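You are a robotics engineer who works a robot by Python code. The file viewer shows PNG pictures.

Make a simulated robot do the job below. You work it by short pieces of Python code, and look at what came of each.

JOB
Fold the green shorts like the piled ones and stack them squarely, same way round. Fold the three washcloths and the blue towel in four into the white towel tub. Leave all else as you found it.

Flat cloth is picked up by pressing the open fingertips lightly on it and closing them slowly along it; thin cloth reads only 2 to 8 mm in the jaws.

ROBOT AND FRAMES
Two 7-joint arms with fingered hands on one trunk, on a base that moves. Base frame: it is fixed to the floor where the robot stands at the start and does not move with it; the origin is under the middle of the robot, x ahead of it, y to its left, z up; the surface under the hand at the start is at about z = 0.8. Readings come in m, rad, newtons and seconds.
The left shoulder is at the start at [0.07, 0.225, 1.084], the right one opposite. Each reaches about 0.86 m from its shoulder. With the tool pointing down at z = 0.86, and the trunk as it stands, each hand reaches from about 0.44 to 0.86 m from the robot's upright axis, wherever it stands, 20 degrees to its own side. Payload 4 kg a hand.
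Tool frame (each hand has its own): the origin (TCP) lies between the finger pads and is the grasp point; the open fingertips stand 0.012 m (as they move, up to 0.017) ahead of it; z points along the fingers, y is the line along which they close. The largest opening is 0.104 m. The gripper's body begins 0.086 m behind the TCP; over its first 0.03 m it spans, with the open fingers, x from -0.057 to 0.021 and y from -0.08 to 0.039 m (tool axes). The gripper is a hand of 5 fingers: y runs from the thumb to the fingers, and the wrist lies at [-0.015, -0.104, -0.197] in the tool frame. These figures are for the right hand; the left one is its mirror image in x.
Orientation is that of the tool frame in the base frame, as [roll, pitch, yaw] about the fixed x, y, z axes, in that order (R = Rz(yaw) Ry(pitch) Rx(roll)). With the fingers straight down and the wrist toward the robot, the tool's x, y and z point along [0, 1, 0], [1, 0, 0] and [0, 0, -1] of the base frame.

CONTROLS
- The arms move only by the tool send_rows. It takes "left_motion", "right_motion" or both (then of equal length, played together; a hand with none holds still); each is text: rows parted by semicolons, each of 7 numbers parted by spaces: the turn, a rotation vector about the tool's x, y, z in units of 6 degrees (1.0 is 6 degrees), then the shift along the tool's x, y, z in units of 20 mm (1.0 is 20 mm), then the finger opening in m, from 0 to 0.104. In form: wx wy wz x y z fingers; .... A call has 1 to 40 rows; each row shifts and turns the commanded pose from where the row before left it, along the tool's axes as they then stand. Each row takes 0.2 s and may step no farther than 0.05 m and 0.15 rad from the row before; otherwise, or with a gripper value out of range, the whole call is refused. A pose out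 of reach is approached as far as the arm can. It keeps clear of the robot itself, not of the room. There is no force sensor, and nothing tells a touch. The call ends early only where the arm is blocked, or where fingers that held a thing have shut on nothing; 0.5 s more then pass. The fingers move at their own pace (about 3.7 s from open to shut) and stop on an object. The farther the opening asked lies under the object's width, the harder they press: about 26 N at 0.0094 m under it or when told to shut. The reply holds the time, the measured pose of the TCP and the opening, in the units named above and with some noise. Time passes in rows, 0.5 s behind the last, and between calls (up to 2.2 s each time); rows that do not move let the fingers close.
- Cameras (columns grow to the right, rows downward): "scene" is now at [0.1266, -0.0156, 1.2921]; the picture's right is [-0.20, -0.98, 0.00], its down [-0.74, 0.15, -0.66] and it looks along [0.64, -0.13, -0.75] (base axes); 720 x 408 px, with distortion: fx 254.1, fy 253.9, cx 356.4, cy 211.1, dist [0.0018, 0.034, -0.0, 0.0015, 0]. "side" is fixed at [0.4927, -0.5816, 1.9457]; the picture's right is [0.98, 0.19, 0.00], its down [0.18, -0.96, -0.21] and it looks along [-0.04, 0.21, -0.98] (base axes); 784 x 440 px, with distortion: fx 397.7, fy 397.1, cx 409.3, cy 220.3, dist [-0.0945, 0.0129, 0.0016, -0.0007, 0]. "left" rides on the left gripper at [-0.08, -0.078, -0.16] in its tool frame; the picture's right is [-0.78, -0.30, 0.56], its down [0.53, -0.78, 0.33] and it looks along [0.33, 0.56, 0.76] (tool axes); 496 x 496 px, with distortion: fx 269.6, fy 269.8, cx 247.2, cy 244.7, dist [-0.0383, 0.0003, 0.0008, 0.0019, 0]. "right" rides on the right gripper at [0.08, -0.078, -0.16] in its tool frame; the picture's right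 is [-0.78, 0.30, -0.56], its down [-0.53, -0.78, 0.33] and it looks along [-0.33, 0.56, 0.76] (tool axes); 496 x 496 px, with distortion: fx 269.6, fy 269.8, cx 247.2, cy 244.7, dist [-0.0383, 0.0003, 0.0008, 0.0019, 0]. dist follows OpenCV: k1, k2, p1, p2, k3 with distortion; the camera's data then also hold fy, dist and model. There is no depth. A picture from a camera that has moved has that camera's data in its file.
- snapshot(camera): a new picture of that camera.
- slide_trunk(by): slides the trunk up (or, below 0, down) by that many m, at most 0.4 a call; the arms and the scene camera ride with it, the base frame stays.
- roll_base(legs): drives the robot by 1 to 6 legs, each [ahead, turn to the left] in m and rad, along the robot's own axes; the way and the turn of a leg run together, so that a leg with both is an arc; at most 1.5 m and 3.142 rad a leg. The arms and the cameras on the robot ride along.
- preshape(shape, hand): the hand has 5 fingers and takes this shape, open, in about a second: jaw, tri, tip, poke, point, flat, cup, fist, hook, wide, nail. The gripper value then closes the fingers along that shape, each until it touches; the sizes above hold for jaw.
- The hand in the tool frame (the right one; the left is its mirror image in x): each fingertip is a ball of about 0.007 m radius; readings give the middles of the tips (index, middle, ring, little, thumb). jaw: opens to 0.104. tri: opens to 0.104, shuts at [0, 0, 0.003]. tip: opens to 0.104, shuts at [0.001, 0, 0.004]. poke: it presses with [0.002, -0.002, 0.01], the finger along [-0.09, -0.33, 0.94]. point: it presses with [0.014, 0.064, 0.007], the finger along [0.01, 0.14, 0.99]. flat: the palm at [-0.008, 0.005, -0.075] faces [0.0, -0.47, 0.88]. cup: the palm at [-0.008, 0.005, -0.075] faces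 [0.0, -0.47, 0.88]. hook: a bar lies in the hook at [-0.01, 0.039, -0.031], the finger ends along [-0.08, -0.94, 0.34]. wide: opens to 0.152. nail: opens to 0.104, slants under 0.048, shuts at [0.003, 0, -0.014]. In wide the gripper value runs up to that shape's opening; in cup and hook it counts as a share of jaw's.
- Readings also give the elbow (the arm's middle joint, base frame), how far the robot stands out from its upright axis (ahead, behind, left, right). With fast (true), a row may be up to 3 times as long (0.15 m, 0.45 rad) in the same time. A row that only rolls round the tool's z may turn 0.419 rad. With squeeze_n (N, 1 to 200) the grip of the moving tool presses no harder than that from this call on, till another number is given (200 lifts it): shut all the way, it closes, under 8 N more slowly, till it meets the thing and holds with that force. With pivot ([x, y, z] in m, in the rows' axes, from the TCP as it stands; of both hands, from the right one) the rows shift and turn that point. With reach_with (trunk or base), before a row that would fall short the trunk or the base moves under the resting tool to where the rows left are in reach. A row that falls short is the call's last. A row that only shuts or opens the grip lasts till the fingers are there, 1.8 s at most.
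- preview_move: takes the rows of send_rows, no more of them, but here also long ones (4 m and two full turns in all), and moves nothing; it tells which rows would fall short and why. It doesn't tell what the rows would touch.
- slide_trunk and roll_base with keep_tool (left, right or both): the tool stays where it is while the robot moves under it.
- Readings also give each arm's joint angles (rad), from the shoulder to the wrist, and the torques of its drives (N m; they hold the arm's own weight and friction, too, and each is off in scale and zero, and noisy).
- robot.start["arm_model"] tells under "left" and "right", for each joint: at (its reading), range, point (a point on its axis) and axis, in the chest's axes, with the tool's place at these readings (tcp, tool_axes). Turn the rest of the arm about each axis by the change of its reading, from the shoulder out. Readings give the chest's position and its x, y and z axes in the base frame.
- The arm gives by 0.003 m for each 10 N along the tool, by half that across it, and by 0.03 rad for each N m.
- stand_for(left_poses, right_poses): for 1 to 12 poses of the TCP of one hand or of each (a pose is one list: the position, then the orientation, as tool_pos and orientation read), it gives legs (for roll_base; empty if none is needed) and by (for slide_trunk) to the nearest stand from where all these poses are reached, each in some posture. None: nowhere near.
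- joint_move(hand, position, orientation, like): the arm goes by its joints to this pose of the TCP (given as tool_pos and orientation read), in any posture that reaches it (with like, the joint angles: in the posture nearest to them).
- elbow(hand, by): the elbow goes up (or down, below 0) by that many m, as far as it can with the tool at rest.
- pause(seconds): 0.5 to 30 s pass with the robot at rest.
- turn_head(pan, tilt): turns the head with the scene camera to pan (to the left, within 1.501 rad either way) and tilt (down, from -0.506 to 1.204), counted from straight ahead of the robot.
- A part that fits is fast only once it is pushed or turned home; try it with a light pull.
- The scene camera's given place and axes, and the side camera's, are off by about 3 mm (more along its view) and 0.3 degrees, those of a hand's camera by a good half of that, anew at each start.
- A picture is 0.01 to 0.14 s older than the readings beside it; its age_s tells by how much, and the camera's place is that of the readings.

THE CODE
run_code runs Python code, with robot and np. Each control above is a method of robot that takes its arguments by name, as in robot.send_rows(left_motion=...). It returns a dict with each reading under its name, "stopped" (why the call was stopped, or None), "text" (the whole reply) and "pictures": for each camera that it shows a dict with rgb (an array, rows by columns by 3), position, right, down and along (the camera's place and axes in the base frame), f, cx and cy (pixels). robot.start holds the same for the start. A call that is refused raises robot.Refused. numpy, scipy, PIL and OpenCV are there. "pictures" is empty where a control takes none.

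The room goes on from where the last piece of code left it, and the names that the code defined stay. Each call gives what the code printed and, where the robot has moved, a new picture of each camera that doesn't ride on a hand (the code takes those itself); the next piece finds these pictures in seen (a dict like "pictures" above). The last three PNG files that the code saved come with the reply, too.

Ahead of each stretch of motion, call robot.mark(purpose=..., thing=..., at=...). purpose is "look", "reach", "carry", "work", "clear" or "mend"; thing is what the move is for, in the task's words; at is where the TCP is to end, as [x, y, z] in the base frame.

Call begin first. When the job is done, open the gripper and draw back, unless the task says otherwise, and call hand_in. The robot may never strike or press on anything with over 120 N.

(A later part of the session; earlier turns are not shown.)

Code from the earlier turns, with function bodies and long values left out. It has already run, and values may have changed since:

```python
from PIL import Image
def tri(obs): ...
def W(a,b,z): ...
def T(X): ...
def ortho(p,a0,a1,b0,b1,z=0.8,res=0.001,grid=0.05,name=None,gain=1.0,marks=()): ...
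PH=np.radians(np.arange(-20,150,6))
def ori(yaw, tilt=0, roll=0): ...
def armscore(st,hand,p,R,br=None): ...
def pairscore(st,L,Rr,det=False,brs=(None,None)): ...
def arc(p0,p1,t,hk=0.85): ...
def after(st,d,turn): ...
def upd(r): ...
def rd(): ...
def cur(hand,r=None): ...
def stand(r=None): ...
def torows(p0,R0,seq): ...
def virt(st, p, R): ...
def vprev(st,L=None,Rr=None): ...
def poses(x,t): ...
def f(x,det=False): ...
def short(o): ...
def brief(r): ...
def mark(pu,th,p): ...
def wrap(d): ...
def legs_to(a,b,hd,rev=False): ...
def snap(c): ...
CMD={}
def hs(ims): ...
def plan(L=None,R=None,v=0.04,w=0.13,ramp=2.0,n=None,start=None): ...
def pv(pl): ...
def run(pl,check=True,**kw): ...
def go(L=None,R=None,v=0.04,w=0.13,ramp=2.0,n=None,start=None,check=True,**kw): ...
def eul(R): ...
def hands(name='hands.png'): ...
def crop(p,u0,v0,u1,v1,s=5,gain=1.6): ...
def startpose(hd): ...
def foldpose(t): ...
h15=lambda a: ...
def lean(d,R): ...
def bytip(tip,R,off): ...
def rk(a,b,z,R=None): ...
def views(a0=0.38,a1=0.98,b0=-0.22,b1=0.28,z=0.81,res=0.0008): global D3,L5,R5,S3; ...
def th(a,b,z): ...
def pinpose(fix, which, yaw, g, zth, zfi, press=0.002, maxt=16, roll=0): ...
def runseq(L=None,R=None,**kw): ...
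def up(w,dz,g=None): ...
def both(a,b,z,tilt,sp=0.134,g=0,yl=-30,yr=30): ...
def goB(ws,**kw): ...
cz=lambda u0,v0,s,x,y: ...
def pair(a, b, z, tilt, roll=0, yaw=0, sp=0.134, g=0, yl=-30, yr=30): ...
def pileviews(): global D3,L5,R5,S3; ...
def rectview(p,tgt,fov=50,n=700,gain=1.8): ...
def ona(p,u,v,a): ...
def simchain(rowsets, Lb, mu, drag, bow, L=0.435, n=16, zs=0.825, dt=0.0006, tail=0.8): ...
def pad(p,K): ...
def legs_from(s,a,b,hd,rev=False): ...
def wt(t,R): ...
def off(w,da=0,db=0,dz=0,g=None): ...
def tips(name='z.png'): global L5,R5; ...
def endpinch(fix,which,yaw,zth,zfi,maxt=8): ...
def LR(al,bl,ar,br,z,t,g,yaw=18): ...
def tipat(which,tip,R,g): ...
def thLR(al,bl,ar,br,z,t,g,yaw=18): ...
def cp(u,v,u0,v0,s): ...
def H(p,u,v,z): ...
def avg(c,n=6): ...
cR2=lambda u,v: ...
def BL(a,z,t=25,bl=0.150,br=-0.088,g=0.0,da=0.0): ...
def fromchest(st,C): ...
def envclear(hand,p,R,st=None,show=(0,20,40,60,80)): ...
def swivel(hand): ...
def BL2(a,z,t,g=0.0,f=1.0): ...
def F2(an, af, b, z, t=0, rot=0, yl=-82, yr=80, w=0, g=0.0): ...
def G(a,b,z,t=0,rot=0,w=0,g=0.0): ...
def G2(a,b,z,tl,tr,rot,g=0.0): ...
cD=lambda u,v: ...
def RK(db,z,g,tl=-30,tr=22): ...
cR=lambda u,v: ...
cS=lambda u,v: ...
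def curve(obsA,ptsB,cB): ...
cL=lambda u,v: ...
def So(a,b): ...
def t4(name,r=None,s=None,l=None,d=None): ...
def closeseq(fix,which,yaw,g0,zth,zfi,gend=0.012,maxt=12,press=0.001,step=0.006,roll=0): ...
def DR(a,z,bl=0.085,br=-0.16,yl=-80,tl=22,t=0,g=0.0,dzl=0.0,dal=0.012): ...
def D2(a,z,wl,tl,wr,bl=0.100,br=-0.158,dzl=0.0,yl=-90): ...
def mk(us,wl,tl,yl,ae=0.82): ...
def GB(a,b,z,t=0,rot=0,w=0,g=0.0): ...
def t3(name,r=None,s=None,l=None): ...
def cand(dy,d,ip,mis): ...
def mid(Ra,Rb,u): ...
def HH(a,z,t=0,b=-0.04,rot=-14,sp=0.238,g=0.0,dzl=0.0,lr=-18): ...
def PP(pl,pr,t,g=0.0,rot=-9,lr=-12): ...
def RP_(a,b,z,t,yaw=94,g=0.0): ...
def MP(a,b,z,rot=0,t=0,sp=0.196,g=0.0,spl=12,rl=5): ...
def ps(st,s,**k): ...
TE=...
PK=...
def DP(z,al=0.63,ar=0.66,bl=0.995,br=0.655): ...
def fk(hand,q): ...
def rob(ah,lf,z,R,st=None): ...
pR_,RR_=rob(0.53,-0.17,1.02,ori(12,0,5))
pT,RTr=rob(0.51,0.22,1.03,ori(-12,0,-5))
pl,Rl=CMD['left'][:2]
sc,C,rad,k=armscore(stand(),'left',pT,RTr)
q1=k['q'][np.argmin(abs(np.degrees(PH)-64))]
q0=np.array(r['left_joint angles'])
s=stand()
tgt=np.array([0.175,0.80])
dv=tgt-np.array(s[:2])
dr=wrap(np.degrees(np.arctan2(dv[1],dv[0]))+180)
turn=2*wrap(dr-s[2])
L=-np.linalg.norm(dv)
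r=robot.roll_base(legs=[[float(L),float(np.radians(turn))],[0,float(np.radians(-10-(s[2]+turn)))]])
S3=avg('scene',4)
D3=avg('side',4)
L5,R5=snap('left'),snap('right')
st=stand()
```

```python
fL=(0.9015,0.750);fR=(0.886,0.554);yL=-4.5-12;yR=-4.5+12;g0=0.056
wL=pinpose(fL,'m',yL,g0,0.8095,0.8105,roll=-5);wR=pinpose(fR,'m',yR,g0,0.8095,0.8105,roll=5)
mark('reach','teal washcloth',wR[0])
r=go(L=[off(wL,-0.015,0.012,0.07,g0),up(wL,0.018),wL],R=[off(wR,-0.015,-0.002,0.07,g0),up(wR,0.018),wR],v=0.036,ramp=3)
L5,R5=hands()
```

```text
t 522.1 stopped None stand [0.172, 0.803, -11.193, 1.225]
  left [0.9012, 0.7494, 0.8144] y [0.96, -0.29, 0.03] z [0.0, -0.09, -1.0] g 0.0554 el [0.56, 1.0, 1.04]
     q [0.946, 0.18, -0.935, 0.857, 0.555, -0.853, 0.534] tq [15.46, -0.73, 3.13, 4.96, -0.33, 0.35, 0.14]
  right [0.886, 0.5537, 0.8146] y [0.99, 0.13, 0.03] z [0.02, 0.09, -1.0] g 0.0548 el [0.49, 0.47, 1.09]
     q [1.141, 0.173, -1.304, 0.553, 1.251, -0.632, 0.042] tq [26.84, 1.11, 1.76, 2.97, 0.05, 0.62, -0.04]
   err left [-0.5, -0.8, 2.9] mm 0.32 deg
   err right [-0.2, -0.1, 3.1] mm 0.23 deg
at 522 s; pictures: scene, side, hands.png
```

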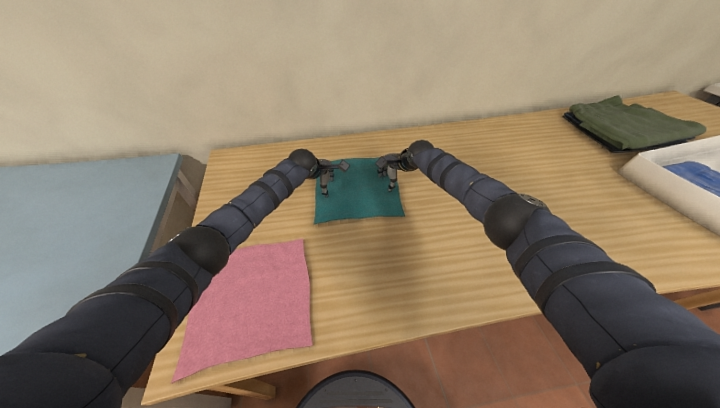

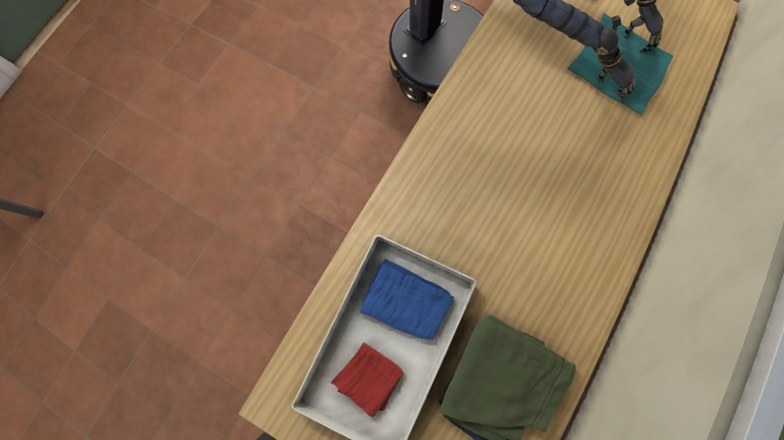

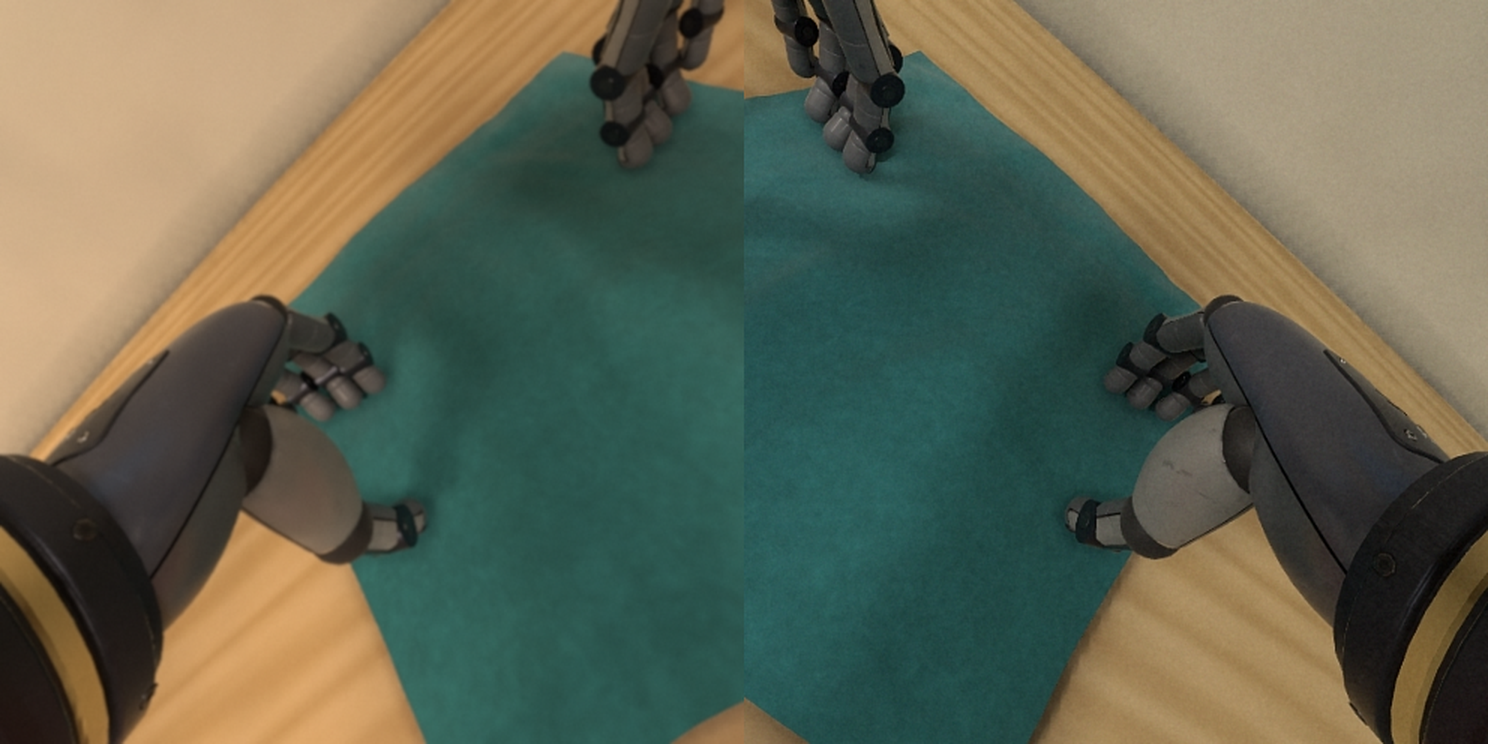

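```python
mark('work','teal washcloth',wR[0])
sL=closeseq(fL,'m',yL,g0,0.810,0.811,gend=0.008,step=0.006,roll=-5);sR=closeseq(fR,'m',yR,g0,0.810,0.811,gend=0.008,step=0.006,roll=5)
def inward(s,d):
    n=len(s)-2;return [(p+np.array(d)*min(1,(i+1)/n),R,g) for i,(p,R,g) in enumerate(s)]
sL=inward(sL,[0,-0.003,0]);sR=inward(sR,[0,0.003,0])
r=runseq(L=sL,R=sR)
print([l for l in r['text'].split('\n') if 'tip' in l][:2])
L5,R5=hands()
```

```text
t 524.5 stopped None stand [0.173, 0.803, -11.193, 1.224]
  left [0.901, 0.747, 0.8157] y [0.95, -0.28, 0.09] z [0.06, -0.11, -0.99] g 0.0132 el [0.56, 1.01, 1.04]
     q [0.923, 0.213, -0.967, 0.934, 0.494, -0.819, 0.62] tq [18.39, -0.15, 5.21, 5.14, -0.67, 0.7, 0.1]
  right [0.8854, 0.556, 0.8157] y [0.99, 0.13, 0.09] z [0.07, 0.1, -0.99] g 0.0108 el [0.48, 0.45, 1.09]
     q [1.138, 0.237, -1.379, 0.679, 1.21, -0.564, 0.166] tq [30.01, 1.63, 3.1, 2.25, -0.03, 0.99, 0.04]
   err left [-0.5, -0.3, 0.7] mm 0.02 deg
   err right [-0.5, -0.7, 0.7] mm 0.27 deg
['left_fingertips: [[-0.0058, 0.0133, 0.0022], [0.0108, 0.0116, 0.0032], [0.0259, 0.0092, -0.0003], [0.0435, 0.0114, -0.0122], [-0.0018, -0.0048, 0.0003]]', 'right_fingertips: [[0.0057, 0.0124, 0.004], [-0.0105, 0.011, 0.0037], [-0.0281, 0.0095, 0.0013], [-0.0438, 0.01, -0.0115], [0.002, -0.0047, 0.0016]]']
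at 525 s; pictures: scene, side, hands.png
```

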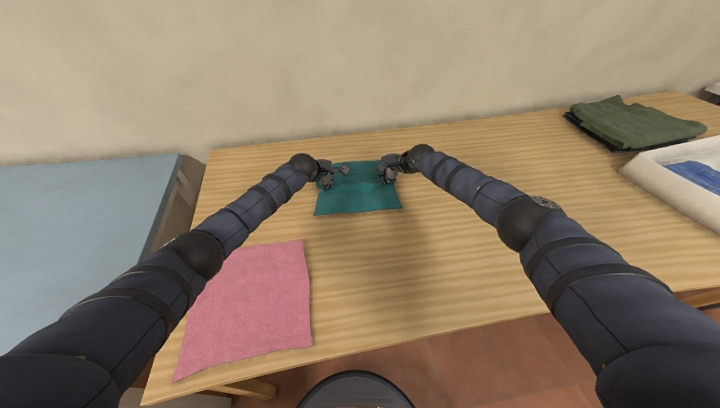

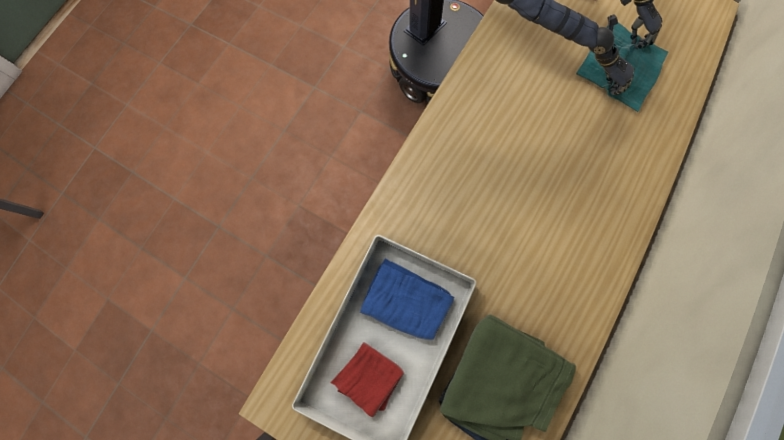

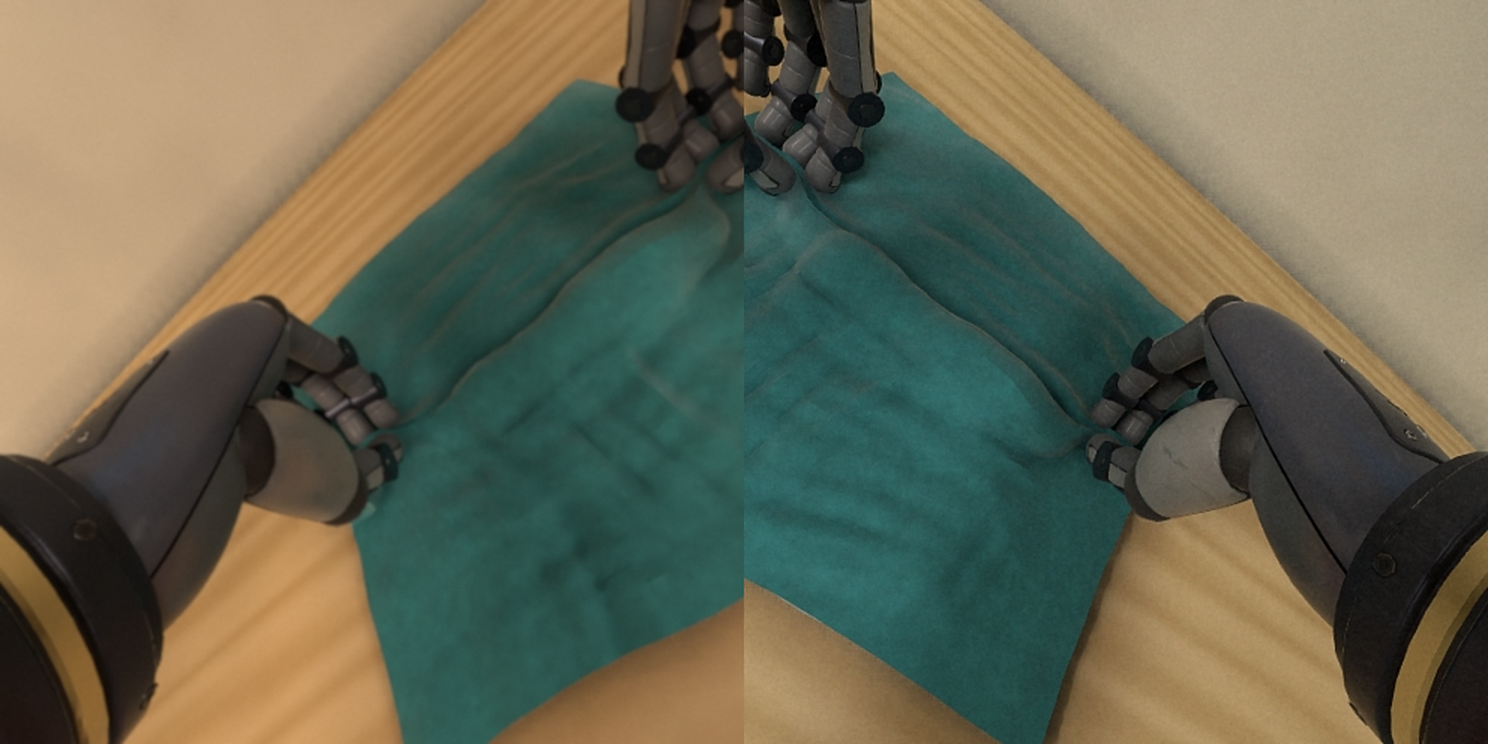

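```python
pl,Rl=CMD['left'][:2];pr,Rr_=CMD['right'][:2]
kw=dict(sp=0.196,spl=10)
seq=[[(pl+[0,0,0.006],Rl,0.0),(pr+[0,0,0.006],Rr_,0.0)],MP(0.885,0.652,0.89,-4.5,4,**kw),MP(0.85,0.65,0.965,-4,12,**kw),MP(0.79,0.648,0.965,-3,30,**kw),MP(0.765,0.646,0.945,-3,42,**kw)]
r=goB(seq,v=0.026,ramp=3)
print([l for l in r['text'].split('\n') if 'tip' in l][:2])
L5,R5=hands();S3=snap('scene');D3=snap('side')
Image.fromarray(hs([crop(S3,270,130,470,280,4,1.3),crop(D3,500,0,660,150,4,1.3)])).save('s.png')
```

```text
t 528.0 stopped None stand [0.173, 0.803, -11.193, 1.224]
  left [0.77, 0.7436, 0.9455] y [0.72, -0.21, 0.66] z [0.65, -0.12, -0.75] g 0.0092 el [0.49, 1.1, 0.99]
     q [0.637, 0.464, -1.122, 1.906, -0.492, -1.194, 1.239] tq [12.48, 1.37, 5.88, 5.45, -1.44, 0.17, 0.07]
  right [0.7599, 0.548, 0.9453] y [0.74, 0.14, 0.66] z [0.66, 0.05, -0.75] g 0.004 el [0.32, 0.31, 1.05]
     q [0.724, 0.817, -1.127, 1.869, -0.307, -0.634, 1.318] tq [19.64, 5.46, 5.38, 3.71, -0.49, 0.34, -0.14]
   err left [-0.1, -0.2, 0.5] mm 0.18 deg
   err right [-0.0, -0.2, 0.3] mm 0.26 deg
['left_fingertips: [[-0.0056, 0.0125, 0.0041], [0.0109, 0.0111, 0.0028], [0.0271, 0.0067, 0.0001], [0.0433, 0.0089, -0.0116], [-0.0007, -0.004, -0.0003]]', 'right_fingertips: [[0.006, 0.0099, 0.0043], [-0.0113, 0.0118, 0.0045], [-0.0278, 0.0042, -0.0003], [-0.0417, 0.0068, -0.012], [0.0015, -0.0047, 0.0006]]']
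at 529 s; pictures: scene, side, hands.png, s.png
```

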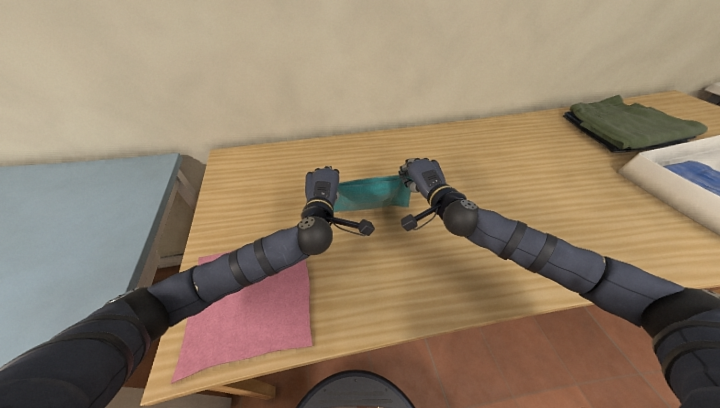

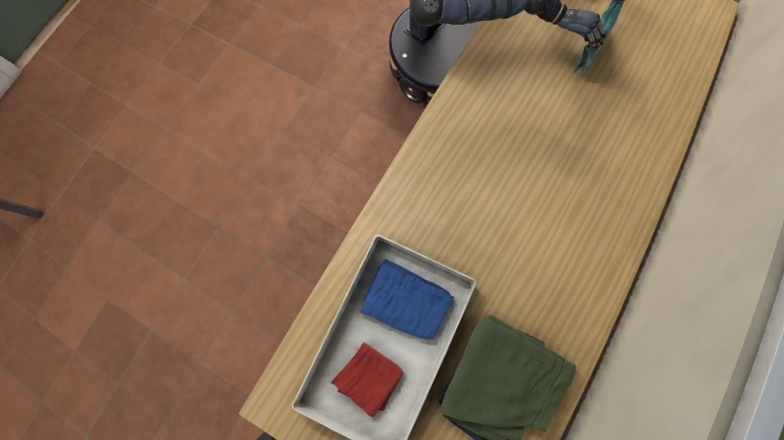

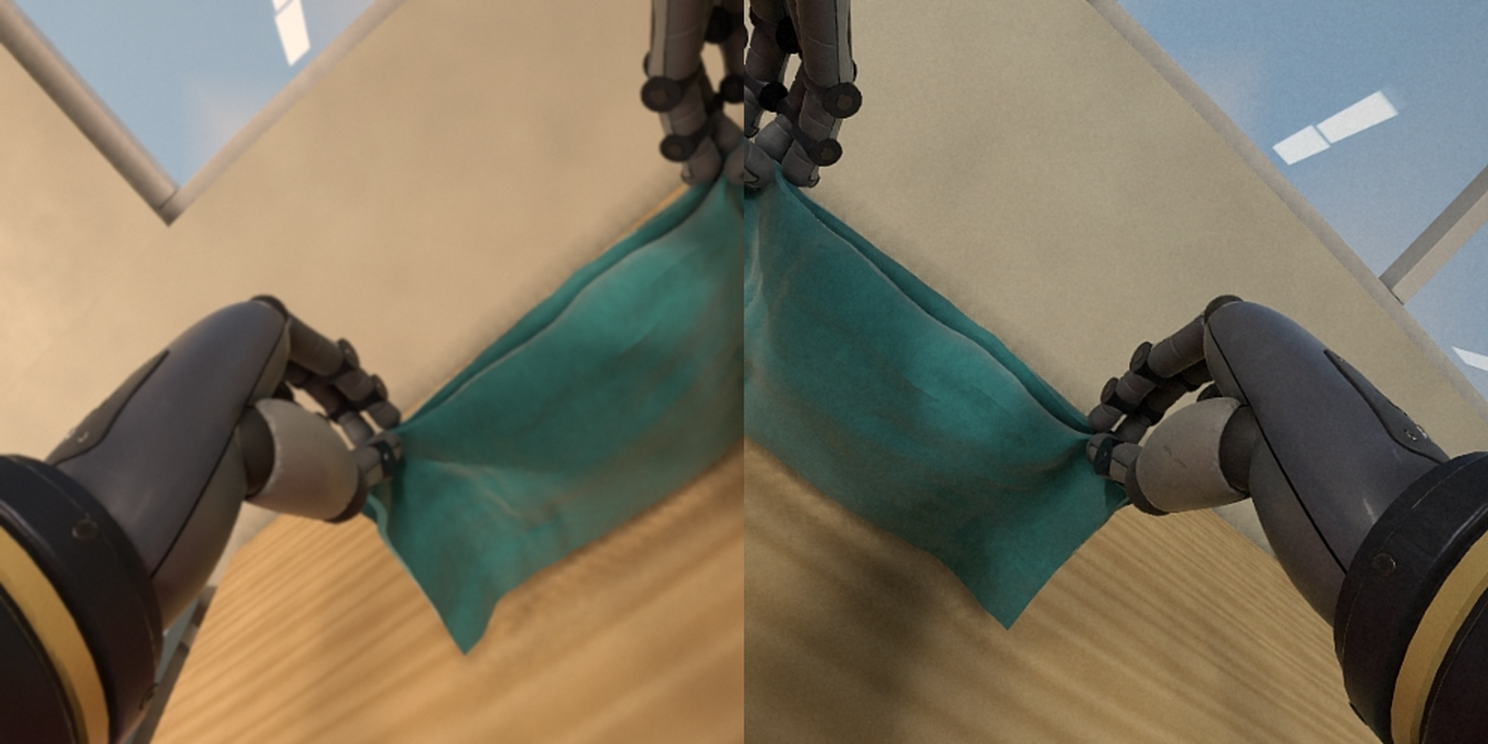

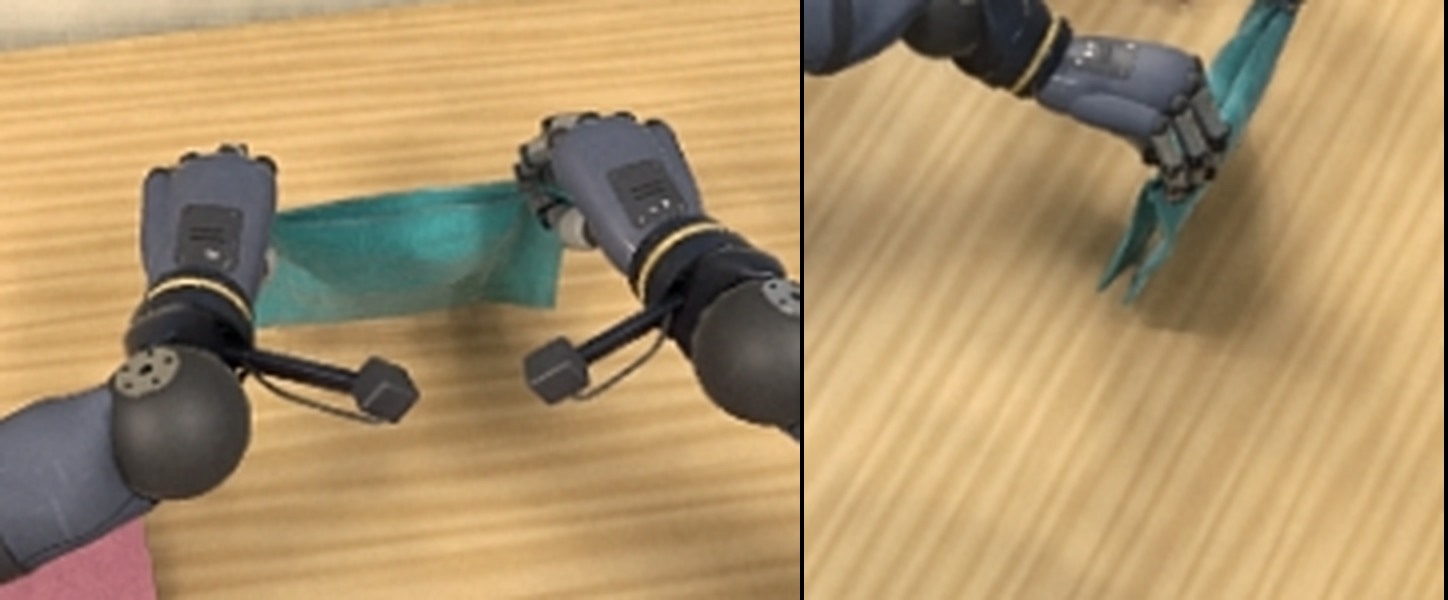

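```python
L5,R5=avg('left',3),avg('right',3);S3=avg('scene',3);D3=avg('side',3)
X,e=tri([(R5,(1007-744)/1.5,629/1.5),(S3,*cp(554,307,270,130,4)),(D3,*cp(1100-804,292,500,0,4))]);print('right lead',T(X).round(3),e)
print('left lead',[H(L5,466/1.5,655/1.5,z).round(3) for z in (0.805,0.815,0.825)])
print('mid hem',[H(L5,650/1.5,510/1.5,z).round(3) for z in (0.805,0.815,0.825)],[H(S3,*cp(400,316,270,130,4),z).round(3) for z in (0.805,0.815,0.825)])
print('right trail',[H(D3,*cp(1128-804,303,500,0,4),z).round(3) for z in (0.81,0.83)])
Image.fromarray(hs([crop(L5,230,90,496,450,2.3,1.6),crop(R5,0,90,266,450,2.3,2.0)])).save('z.png')
```

```text
right lead [0.758 0.518 0.818] [array([-5.3,  2.9]), array([ 1., -1.]), array([ 0.3, -0.2])]
left lead [array([0.781, 0.797, 0.805]), array([0.772, 0.793, 0.815]), array([0.762, 0.788, 0.825])]
mid hem [array([0.787, 0.661, 0.805]), array([0.778, 0.663, 0.815]), array([0.768, 0.665, 0.825])] [array([0.78 , 0.638, 0.805]), array([0.772, 0.64 , 0.815]), array([0.764, 0.643, 0.825])]
right trail [array([0.783, 0.526, 0.81 ]), array([0.78, 0.51, 0.83])]
at 529 s; pictures: z.png
```

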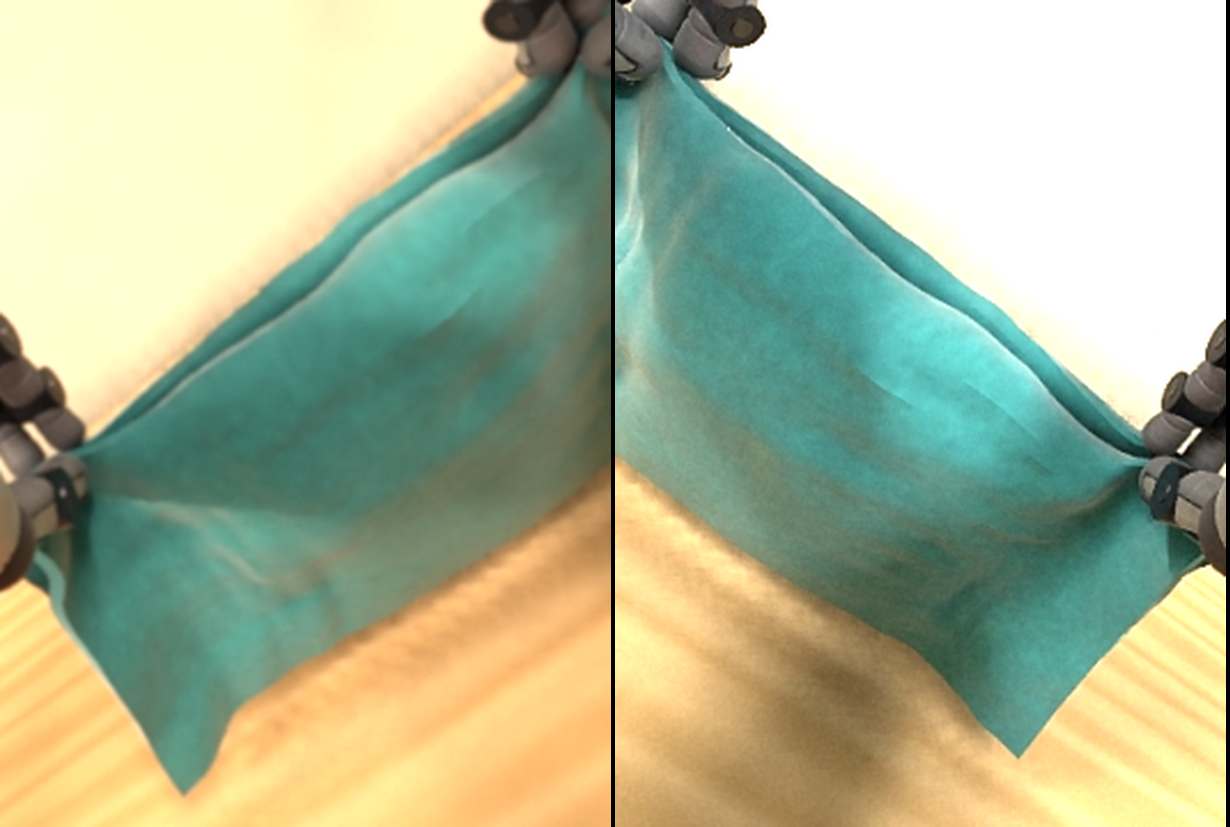

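```python
kw=dict(sp=0.197,spl=10)
seq=[MP(0.762,0.646,0.926,-3,42,**kw),MP(0.73,0.647,0.915,-3,43,**kw),MP(0.685,0.649,0.885,-3,43,**kw),MP(0.645,0.651,0.848,-3,43,**kw),MP(0.622,0.652,0.826,-3,42,**kw)]
for s in seq[-1:]: print(envclear('left',s[0][0],s[0][1],show=(40,60,80)),envclear('right',s[1][0],s[1][1],show=(40,60,80)))
r=goB(seq,v=0.02)
views(0.5,0.9,0.42,0.88,z=0.806,res=0.00062)
```

```text
([(40, 0.975, 0.03), (60, 0.975, 0.03), (80, 0.975, 0.03)], 'cam', 0.945, 0.061) ([(40, 0.722, 0.03), (60, 0.669, 0.03), (80, 0.6, 0.03)], 'cam', 0.852, 0.061)
t 531.5 stopped None stand [0.173, 0.803, -11.193, 1.225]
  left [0.6265, 0.7503, 0.8267] y [0.72, -0.21, 0.66] z [0.65, -0.12, -0.75] g 0.0092 el [0.4, 1.12, 0.94]
     q [0.291, 0.463, -1.321, 1.916, -0.976, -1.278, 1.492] tq [6.36, 0.36, 4.0, 6.5, -1.47, 0.03, 0.03]
  right [0.6164, 0.5538, 0.826] y [0.74, 0.14, 0.66] z [0.66, 0.05, -0.75] g 0.0038 el [0.19, 0.32, 1.01]
     q [0.154, 0.894, -1.005, 1.97, -1.014, -0.632, 1.724] tq [10.54, 8.13, 3.66, 5.23, -0.51, -0.09, -0.02]
   err left [-0.6, -0.1, 0.7] mm 0.15 deg
   err right [-0.4, 0.2, -0.0] mm 0.15 deg
at 531 s; pictures: scene, side, hands.png, o1.png
```

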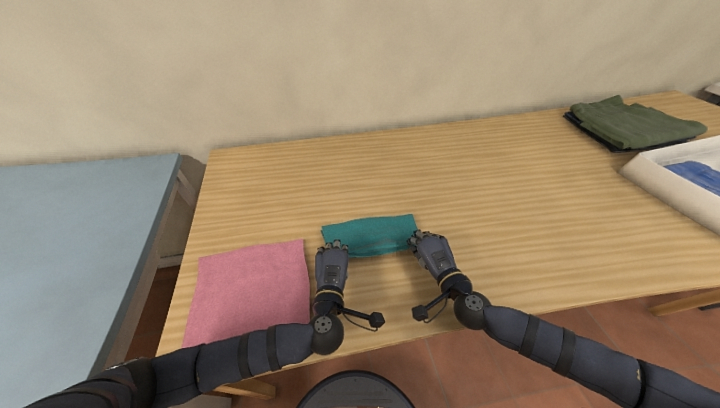

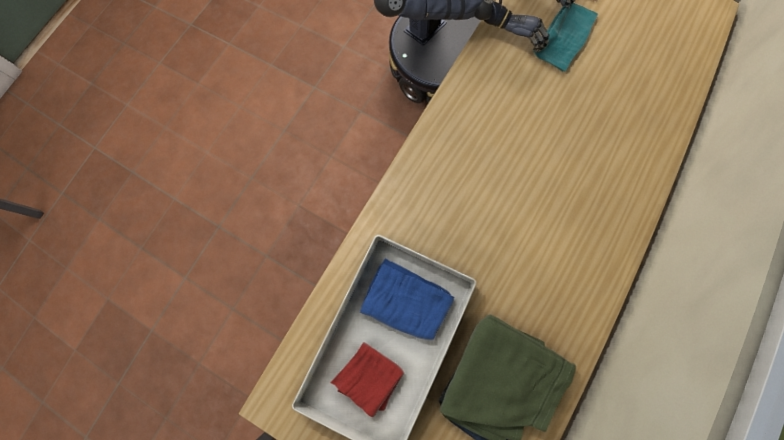

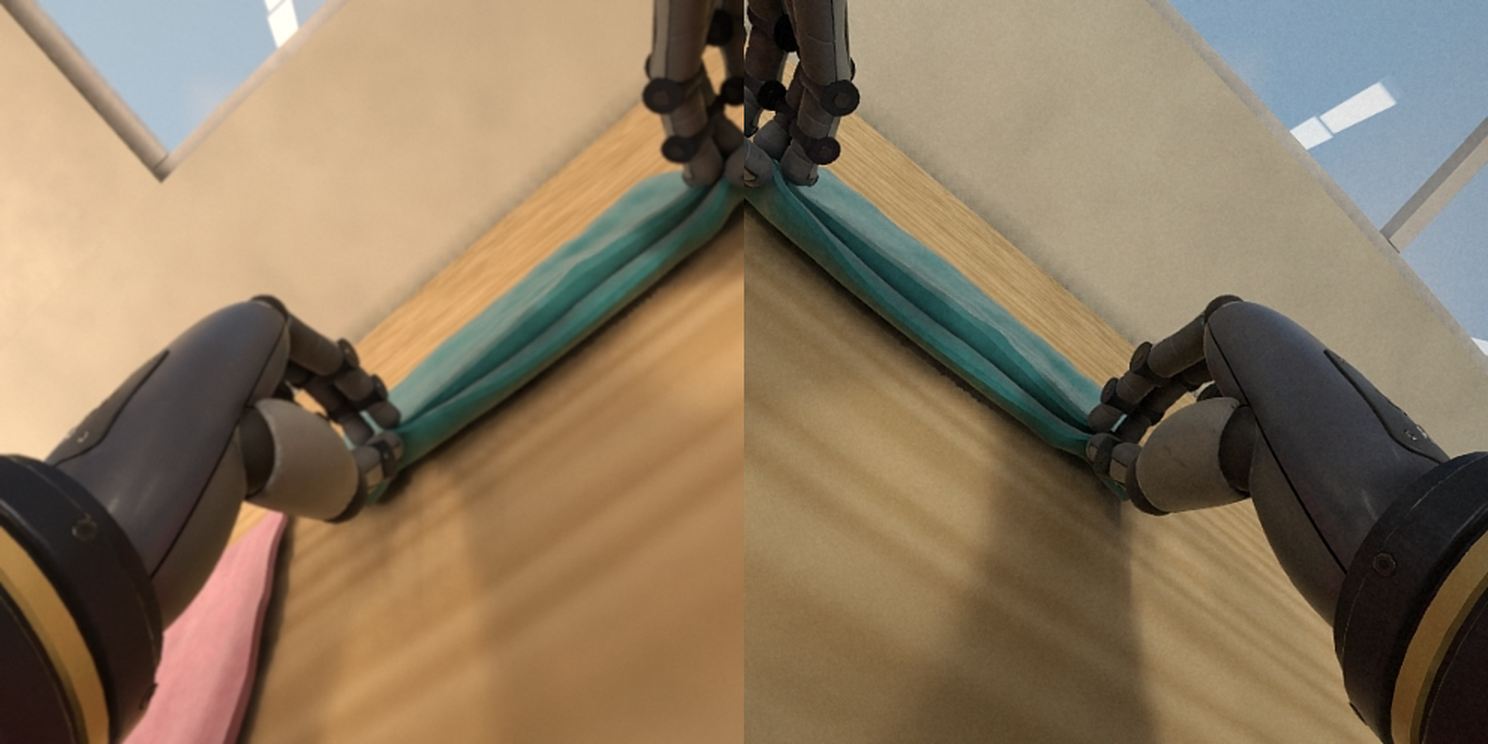

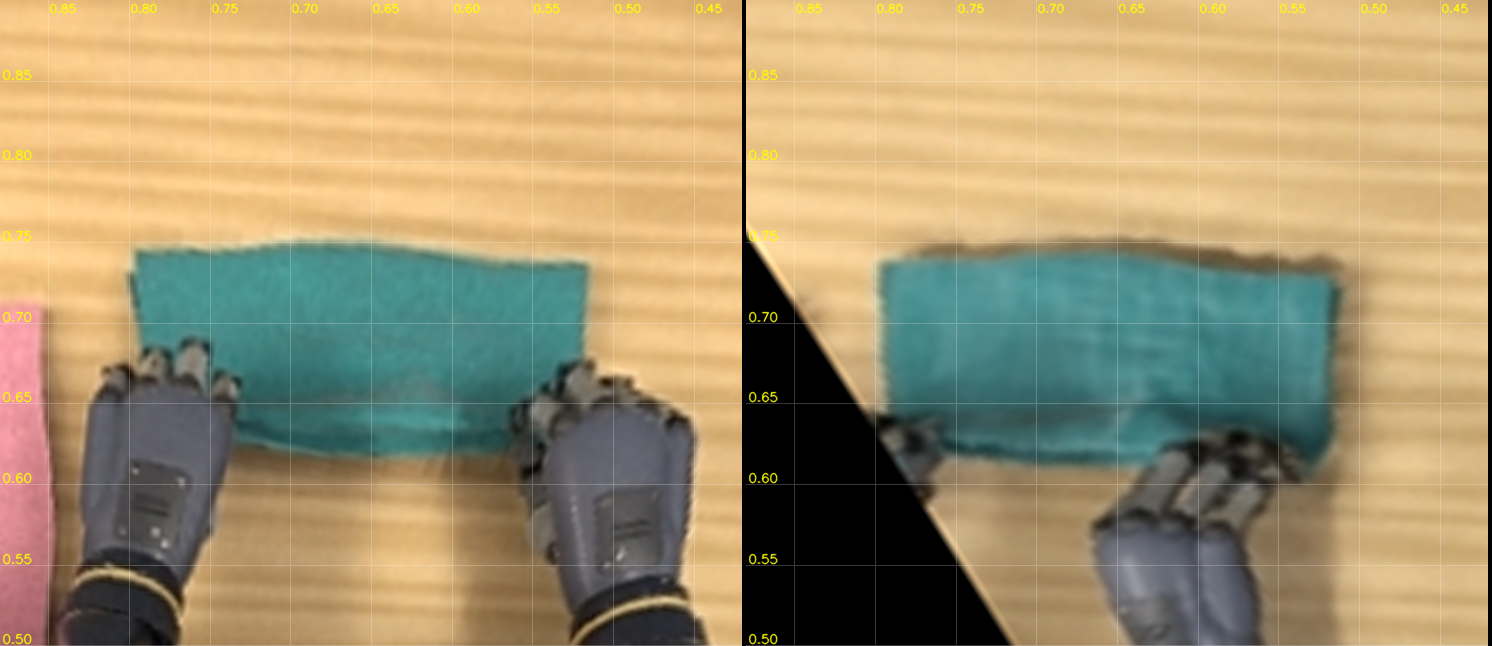

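```python
pl,Rl=CMD['left'][:2];pr,Rr_=CMD['right'][:2];g=0.034
mark('clear','teal washcloth',(0.60,0.60,0.92))
r=runseq(L=[(pl+[0,0,0.0015*k],Rl,g) for k in (1,2,3,3)],R=[(pr+[0,0,0.0015*k],Rr_,g) for k in (1,2,3,3)])
seq=[[(pl+[-0.026,0.002,0.02],Rl,g),(pr+[-0.026,0.0,0.02],Rr_,g)],MP(0.585,0.66,0.885,-5,30,g=0.056),MP(0.60,0.76,0.92,-16,8,g=0.056)]
r=goB(seq,v=0.03)
views(0.5,0.9,0.42,0.88,z=0.806,res=0.00062)
```

```text
t 532.6 stopped None stand [0.173, 0.803, -11.193, 1.225]
  left [0.627, 0.7498, 0.8309] y [0.72, -0.21, 0.66] z [0.65, -0.12, -0.75] g 0.0346 el [0.4, 1.12, 0.94]
     q [0.293, 0.463, -1.318, 1.929, -0.969, -1.281, 1.478] tq [6.78, 0.03, 4.22, 6.99, -1.5, 0.12, 0.16]
  right [0.6168, 0.5532, 0.8307] y [0.74, 0.14, 0.66] z [0.66, 0.05, -0.75] g 0.0358 el [0.19, 0.32, 1.01]
     q [0.159, 0.901, -1.004, 1.984, -0.995, -0.637, 1.709] tq [11.55, 7.94, 3.31, 6.01, -0.54, 0.05, -0.05]
   err left [-0.1, -0.5, 0.4] mm 0.15 deg
   err right [-0.1, -0.4, 0.2] mm 0.15 deg
t 534.9 stopped None stand [0.173, 0.802, -11.193, 1.224]
  left [0.6267, 0.8542, 0.92] y [0.87, -0.47, 0.14] z [0.09, -0.12, -0.99] g 0.0552 el [0.45, 1.24, 1.05]
     q [0.539, 0.929, -0.932, 2.368, 0.414, -1.236, 0.951] tq [8.45, 4.56, 5.82, 4.43, -0.94, 0.59, 0.05]
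  right [0.5725, 0.6659, 0.9209] y [0.99, -0.06, 0.14] z [0.14, 0.05, -0.99] g 0.0558 el [0.33, 0.38, 0.99]
     q [0.602, 0.56, -1.107, 2.351, 0.133, -1.644, 1.143] tq [15.0, 2.73, 3.28, 4.77, -0.69, 0.87, -0.04]
   err left [-0.3, -0.0, 0.0] mm 0.09 deg
   err right [-0.5, 0.1, 0.9] mm 0.32 deg
at 535 s; pictures: scene, side, hands.png, o1.png
```

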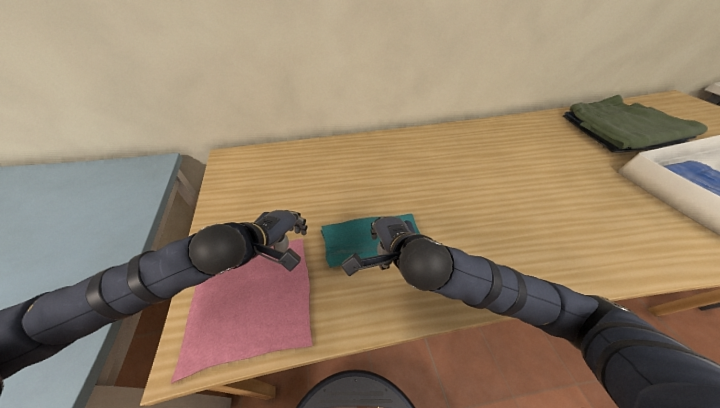

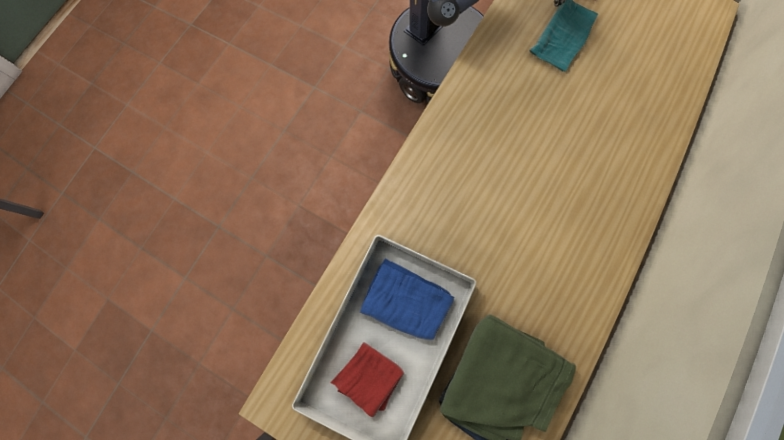

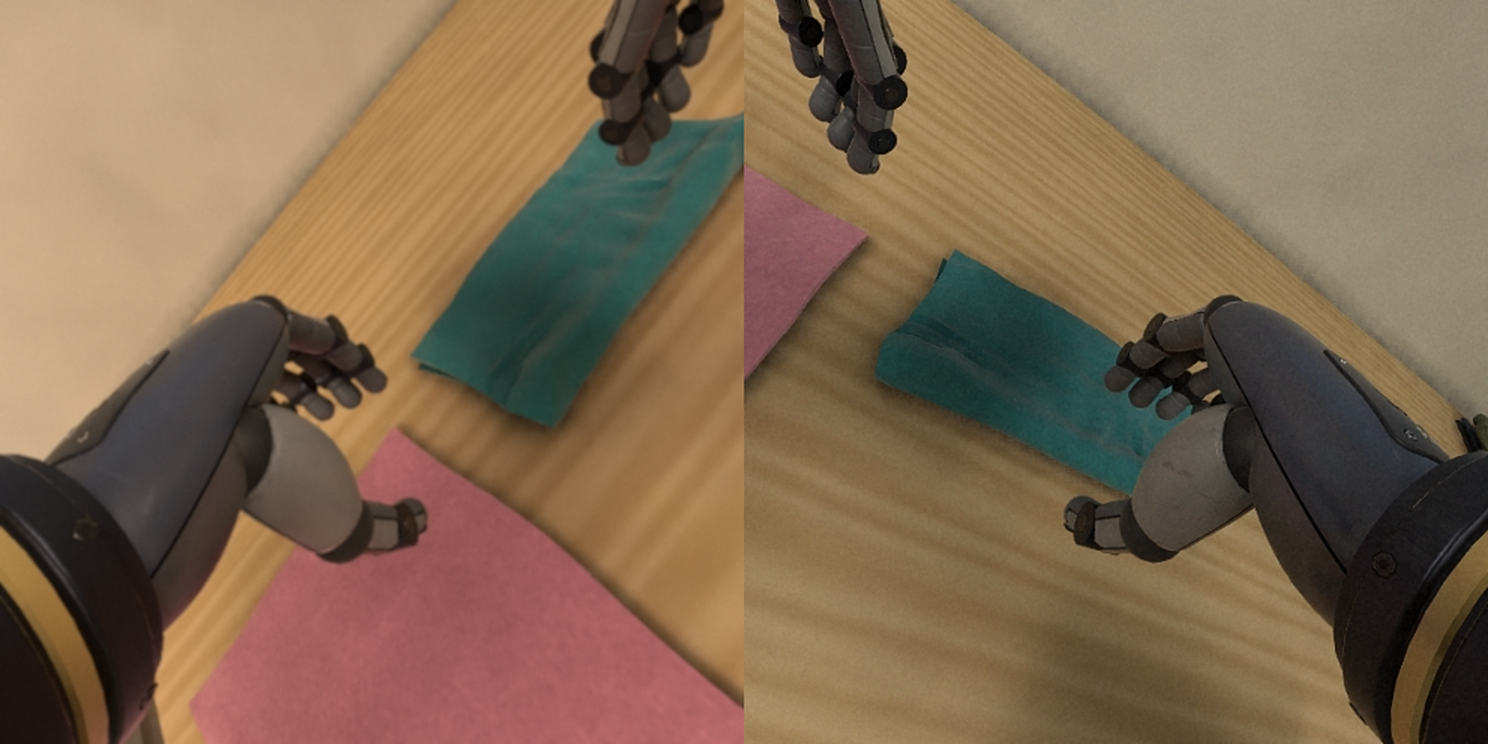

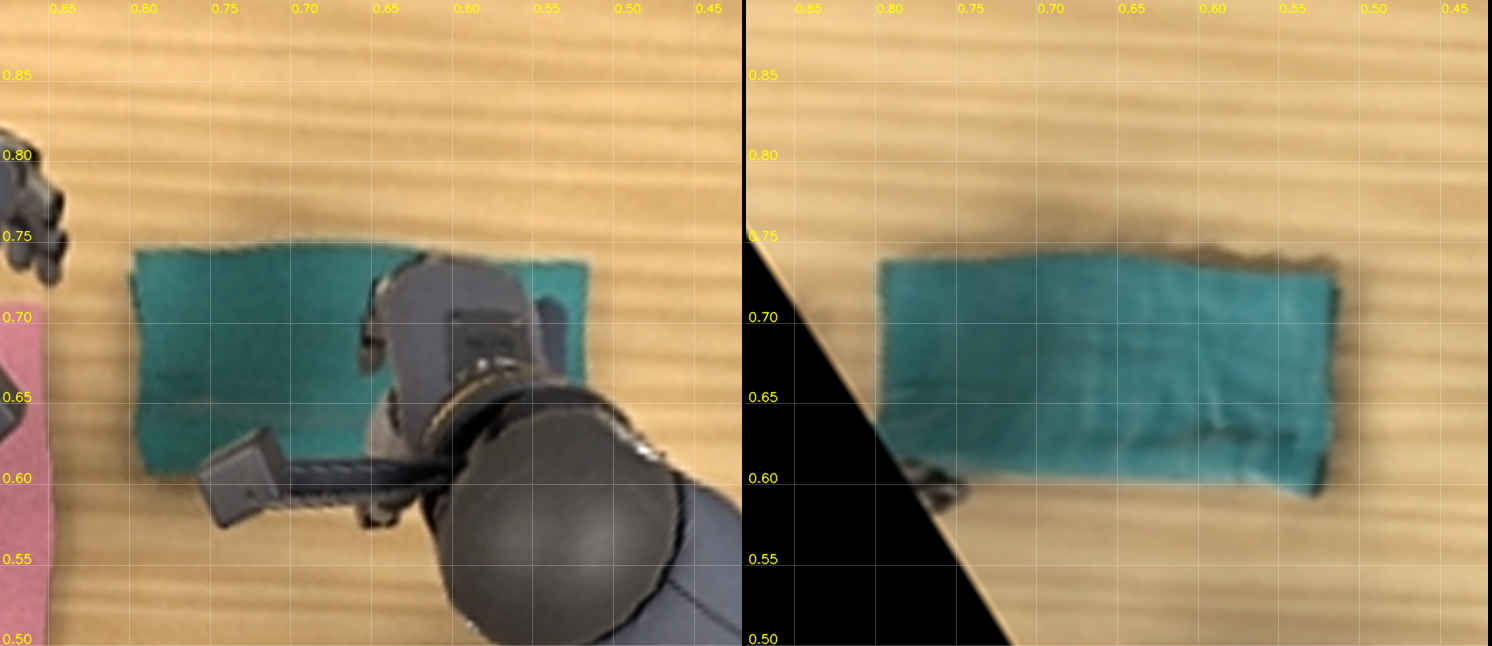

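```python
mark('reach','pink washcloth',(0.572,0.895,0.815))
r=robot.roll_base(legs=[[0,float(np.radians(21.5))]]);upd(r);CMD.clear();brief(r)
S3=avg('scene',3);L5,R5=avg('left',2),avg('right',2)
Image.fromarray(hs([ortho(P_,0.38,0.76,0.81,1.19,z=0.802,res=0.00075,gain=g_) for P_,g_ in ((S3,1.2),(L5,1.2),(R5,1.6))])).save('o1.png')
st=stand();print({k:round(float(ps(st,v)),3) for k,v in PK.items()})
```

```text
t 536.6 stopped None stand [0.173, 0.802, 10.621, 1.224]
  left [0.576, 1.0189, 0.9198] y [0.99, -0.11, 0.13] z [0.13, -0.07, -0.99] g 0.0552 el [0.27, 1.31, 1.05]
     q [0.539, 0.925, -0.932, 2.367, 0.412, -1.236, 0.951] tq [8.11, 5.07, 5.82, 4.67, -1.03, 0.6, -0.04]
  right [0.5956, 0.824, 0.9201] y [0.94, 0.31, 0.14] z [0.11, 0.1, -0.99] g 0.0558 el [0.48, 0.47, 0.99]
     q [0.6, 0.562, -1.107, 2.349, 0.131, -1.641, 1.141] tq [14.67, 2.85, 3.49, 5.35, -0.5, 0.82, -0.06]
{'pin': 0.04, 'up': 0.04, 'touch': 0.04, 'lay': 0.04, 'touch2': 0.04, 'lay2': -0.0}
at 537 s; pictures: scene, side, o1.png
```

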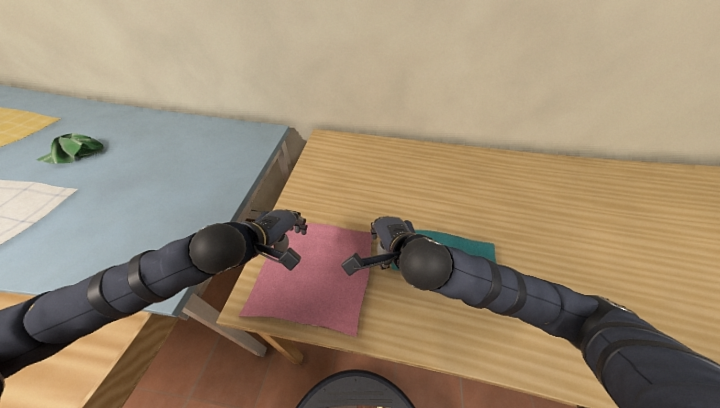

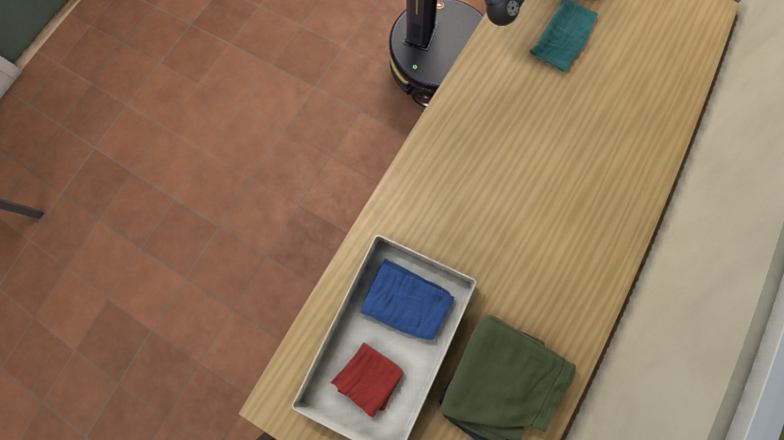

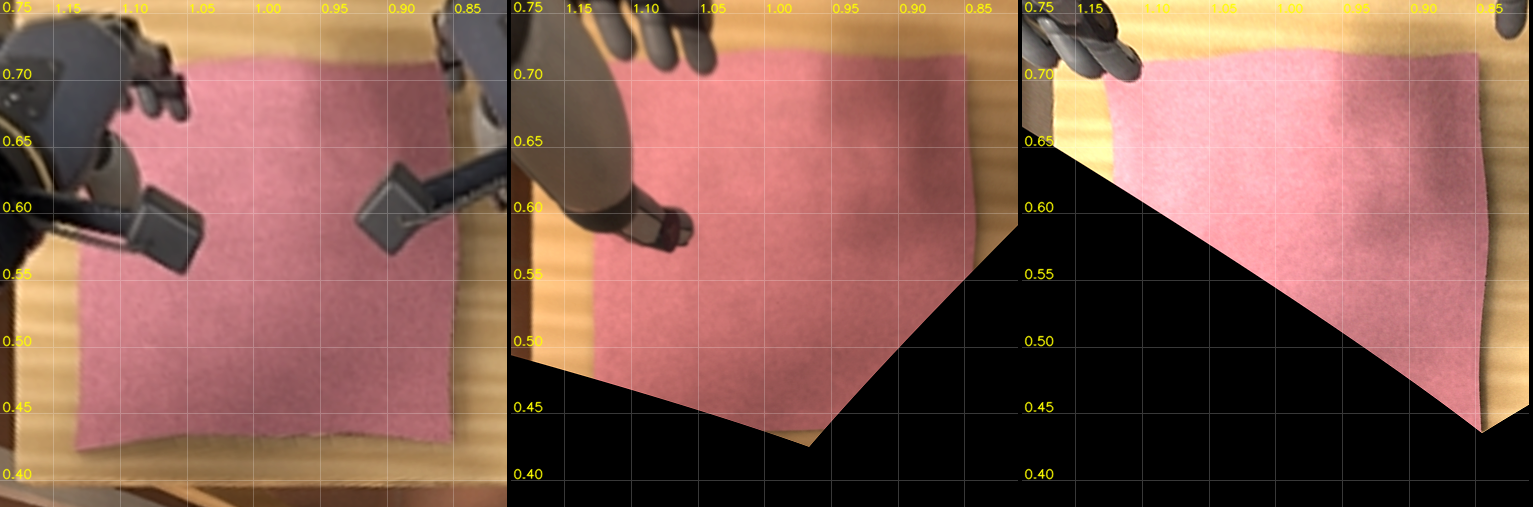

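```python
fL=(0.573,1.083);fR=(0.5765,0.887);yL=1-12;yR=1+12;g0=0.056
wL=pinpose(fL,'m',yL,g0,0.8095,0.8105,roll=-5);wR=pinpose(fR,'m',yR,g0,0.8095,0.8105,roll=5)
r=go(L=[off(wL,0,-0.012,0.05,g0),up(wL,0.016),wL],R=[off(wR,0.004,-0.012,0.05,g0),up(wR,0.016),wR],v=0.03,ramp=3)
L5,R5=hands()
```

```text
t 538.6 stopped None stand [0.172, 0.802, 10.609, 1.224]
  left [0.5735, 1.0836, 0.8145] y [0.98, -0.19, 0.03] z [0.01, -0.09, -1.0] g 0.0554 el [0.23, 1.32, 1.06]
     q [0.429, 1.045, -0.976, 2.066, 0.562, -0.817, 0.717] tq [6.44, 6.81, 4.17, 2.91, -0.57, 0.19, -0.07]
  right [0.5764, 0.8874, 0.8138] y [0.97, 0.23, 0.03] z [0.01, 0.1, -1.0] g 0.0562 el [0.45, 0.53, 0.95]
     q [0.497, 0.363, -1.234, 2.016, -0.017, -1.518, 1.272] tq [12.98, 1.09, 2.0, 3.64, -0.18, 0.13, -0.24]
   err left [0.3, 0.3, 3.0] mm 0.11 deg
   err right [-0.3, 0.6, 2.3] mm 0.43 deg
at 539 s; pictures: scene, side, hands.png
```

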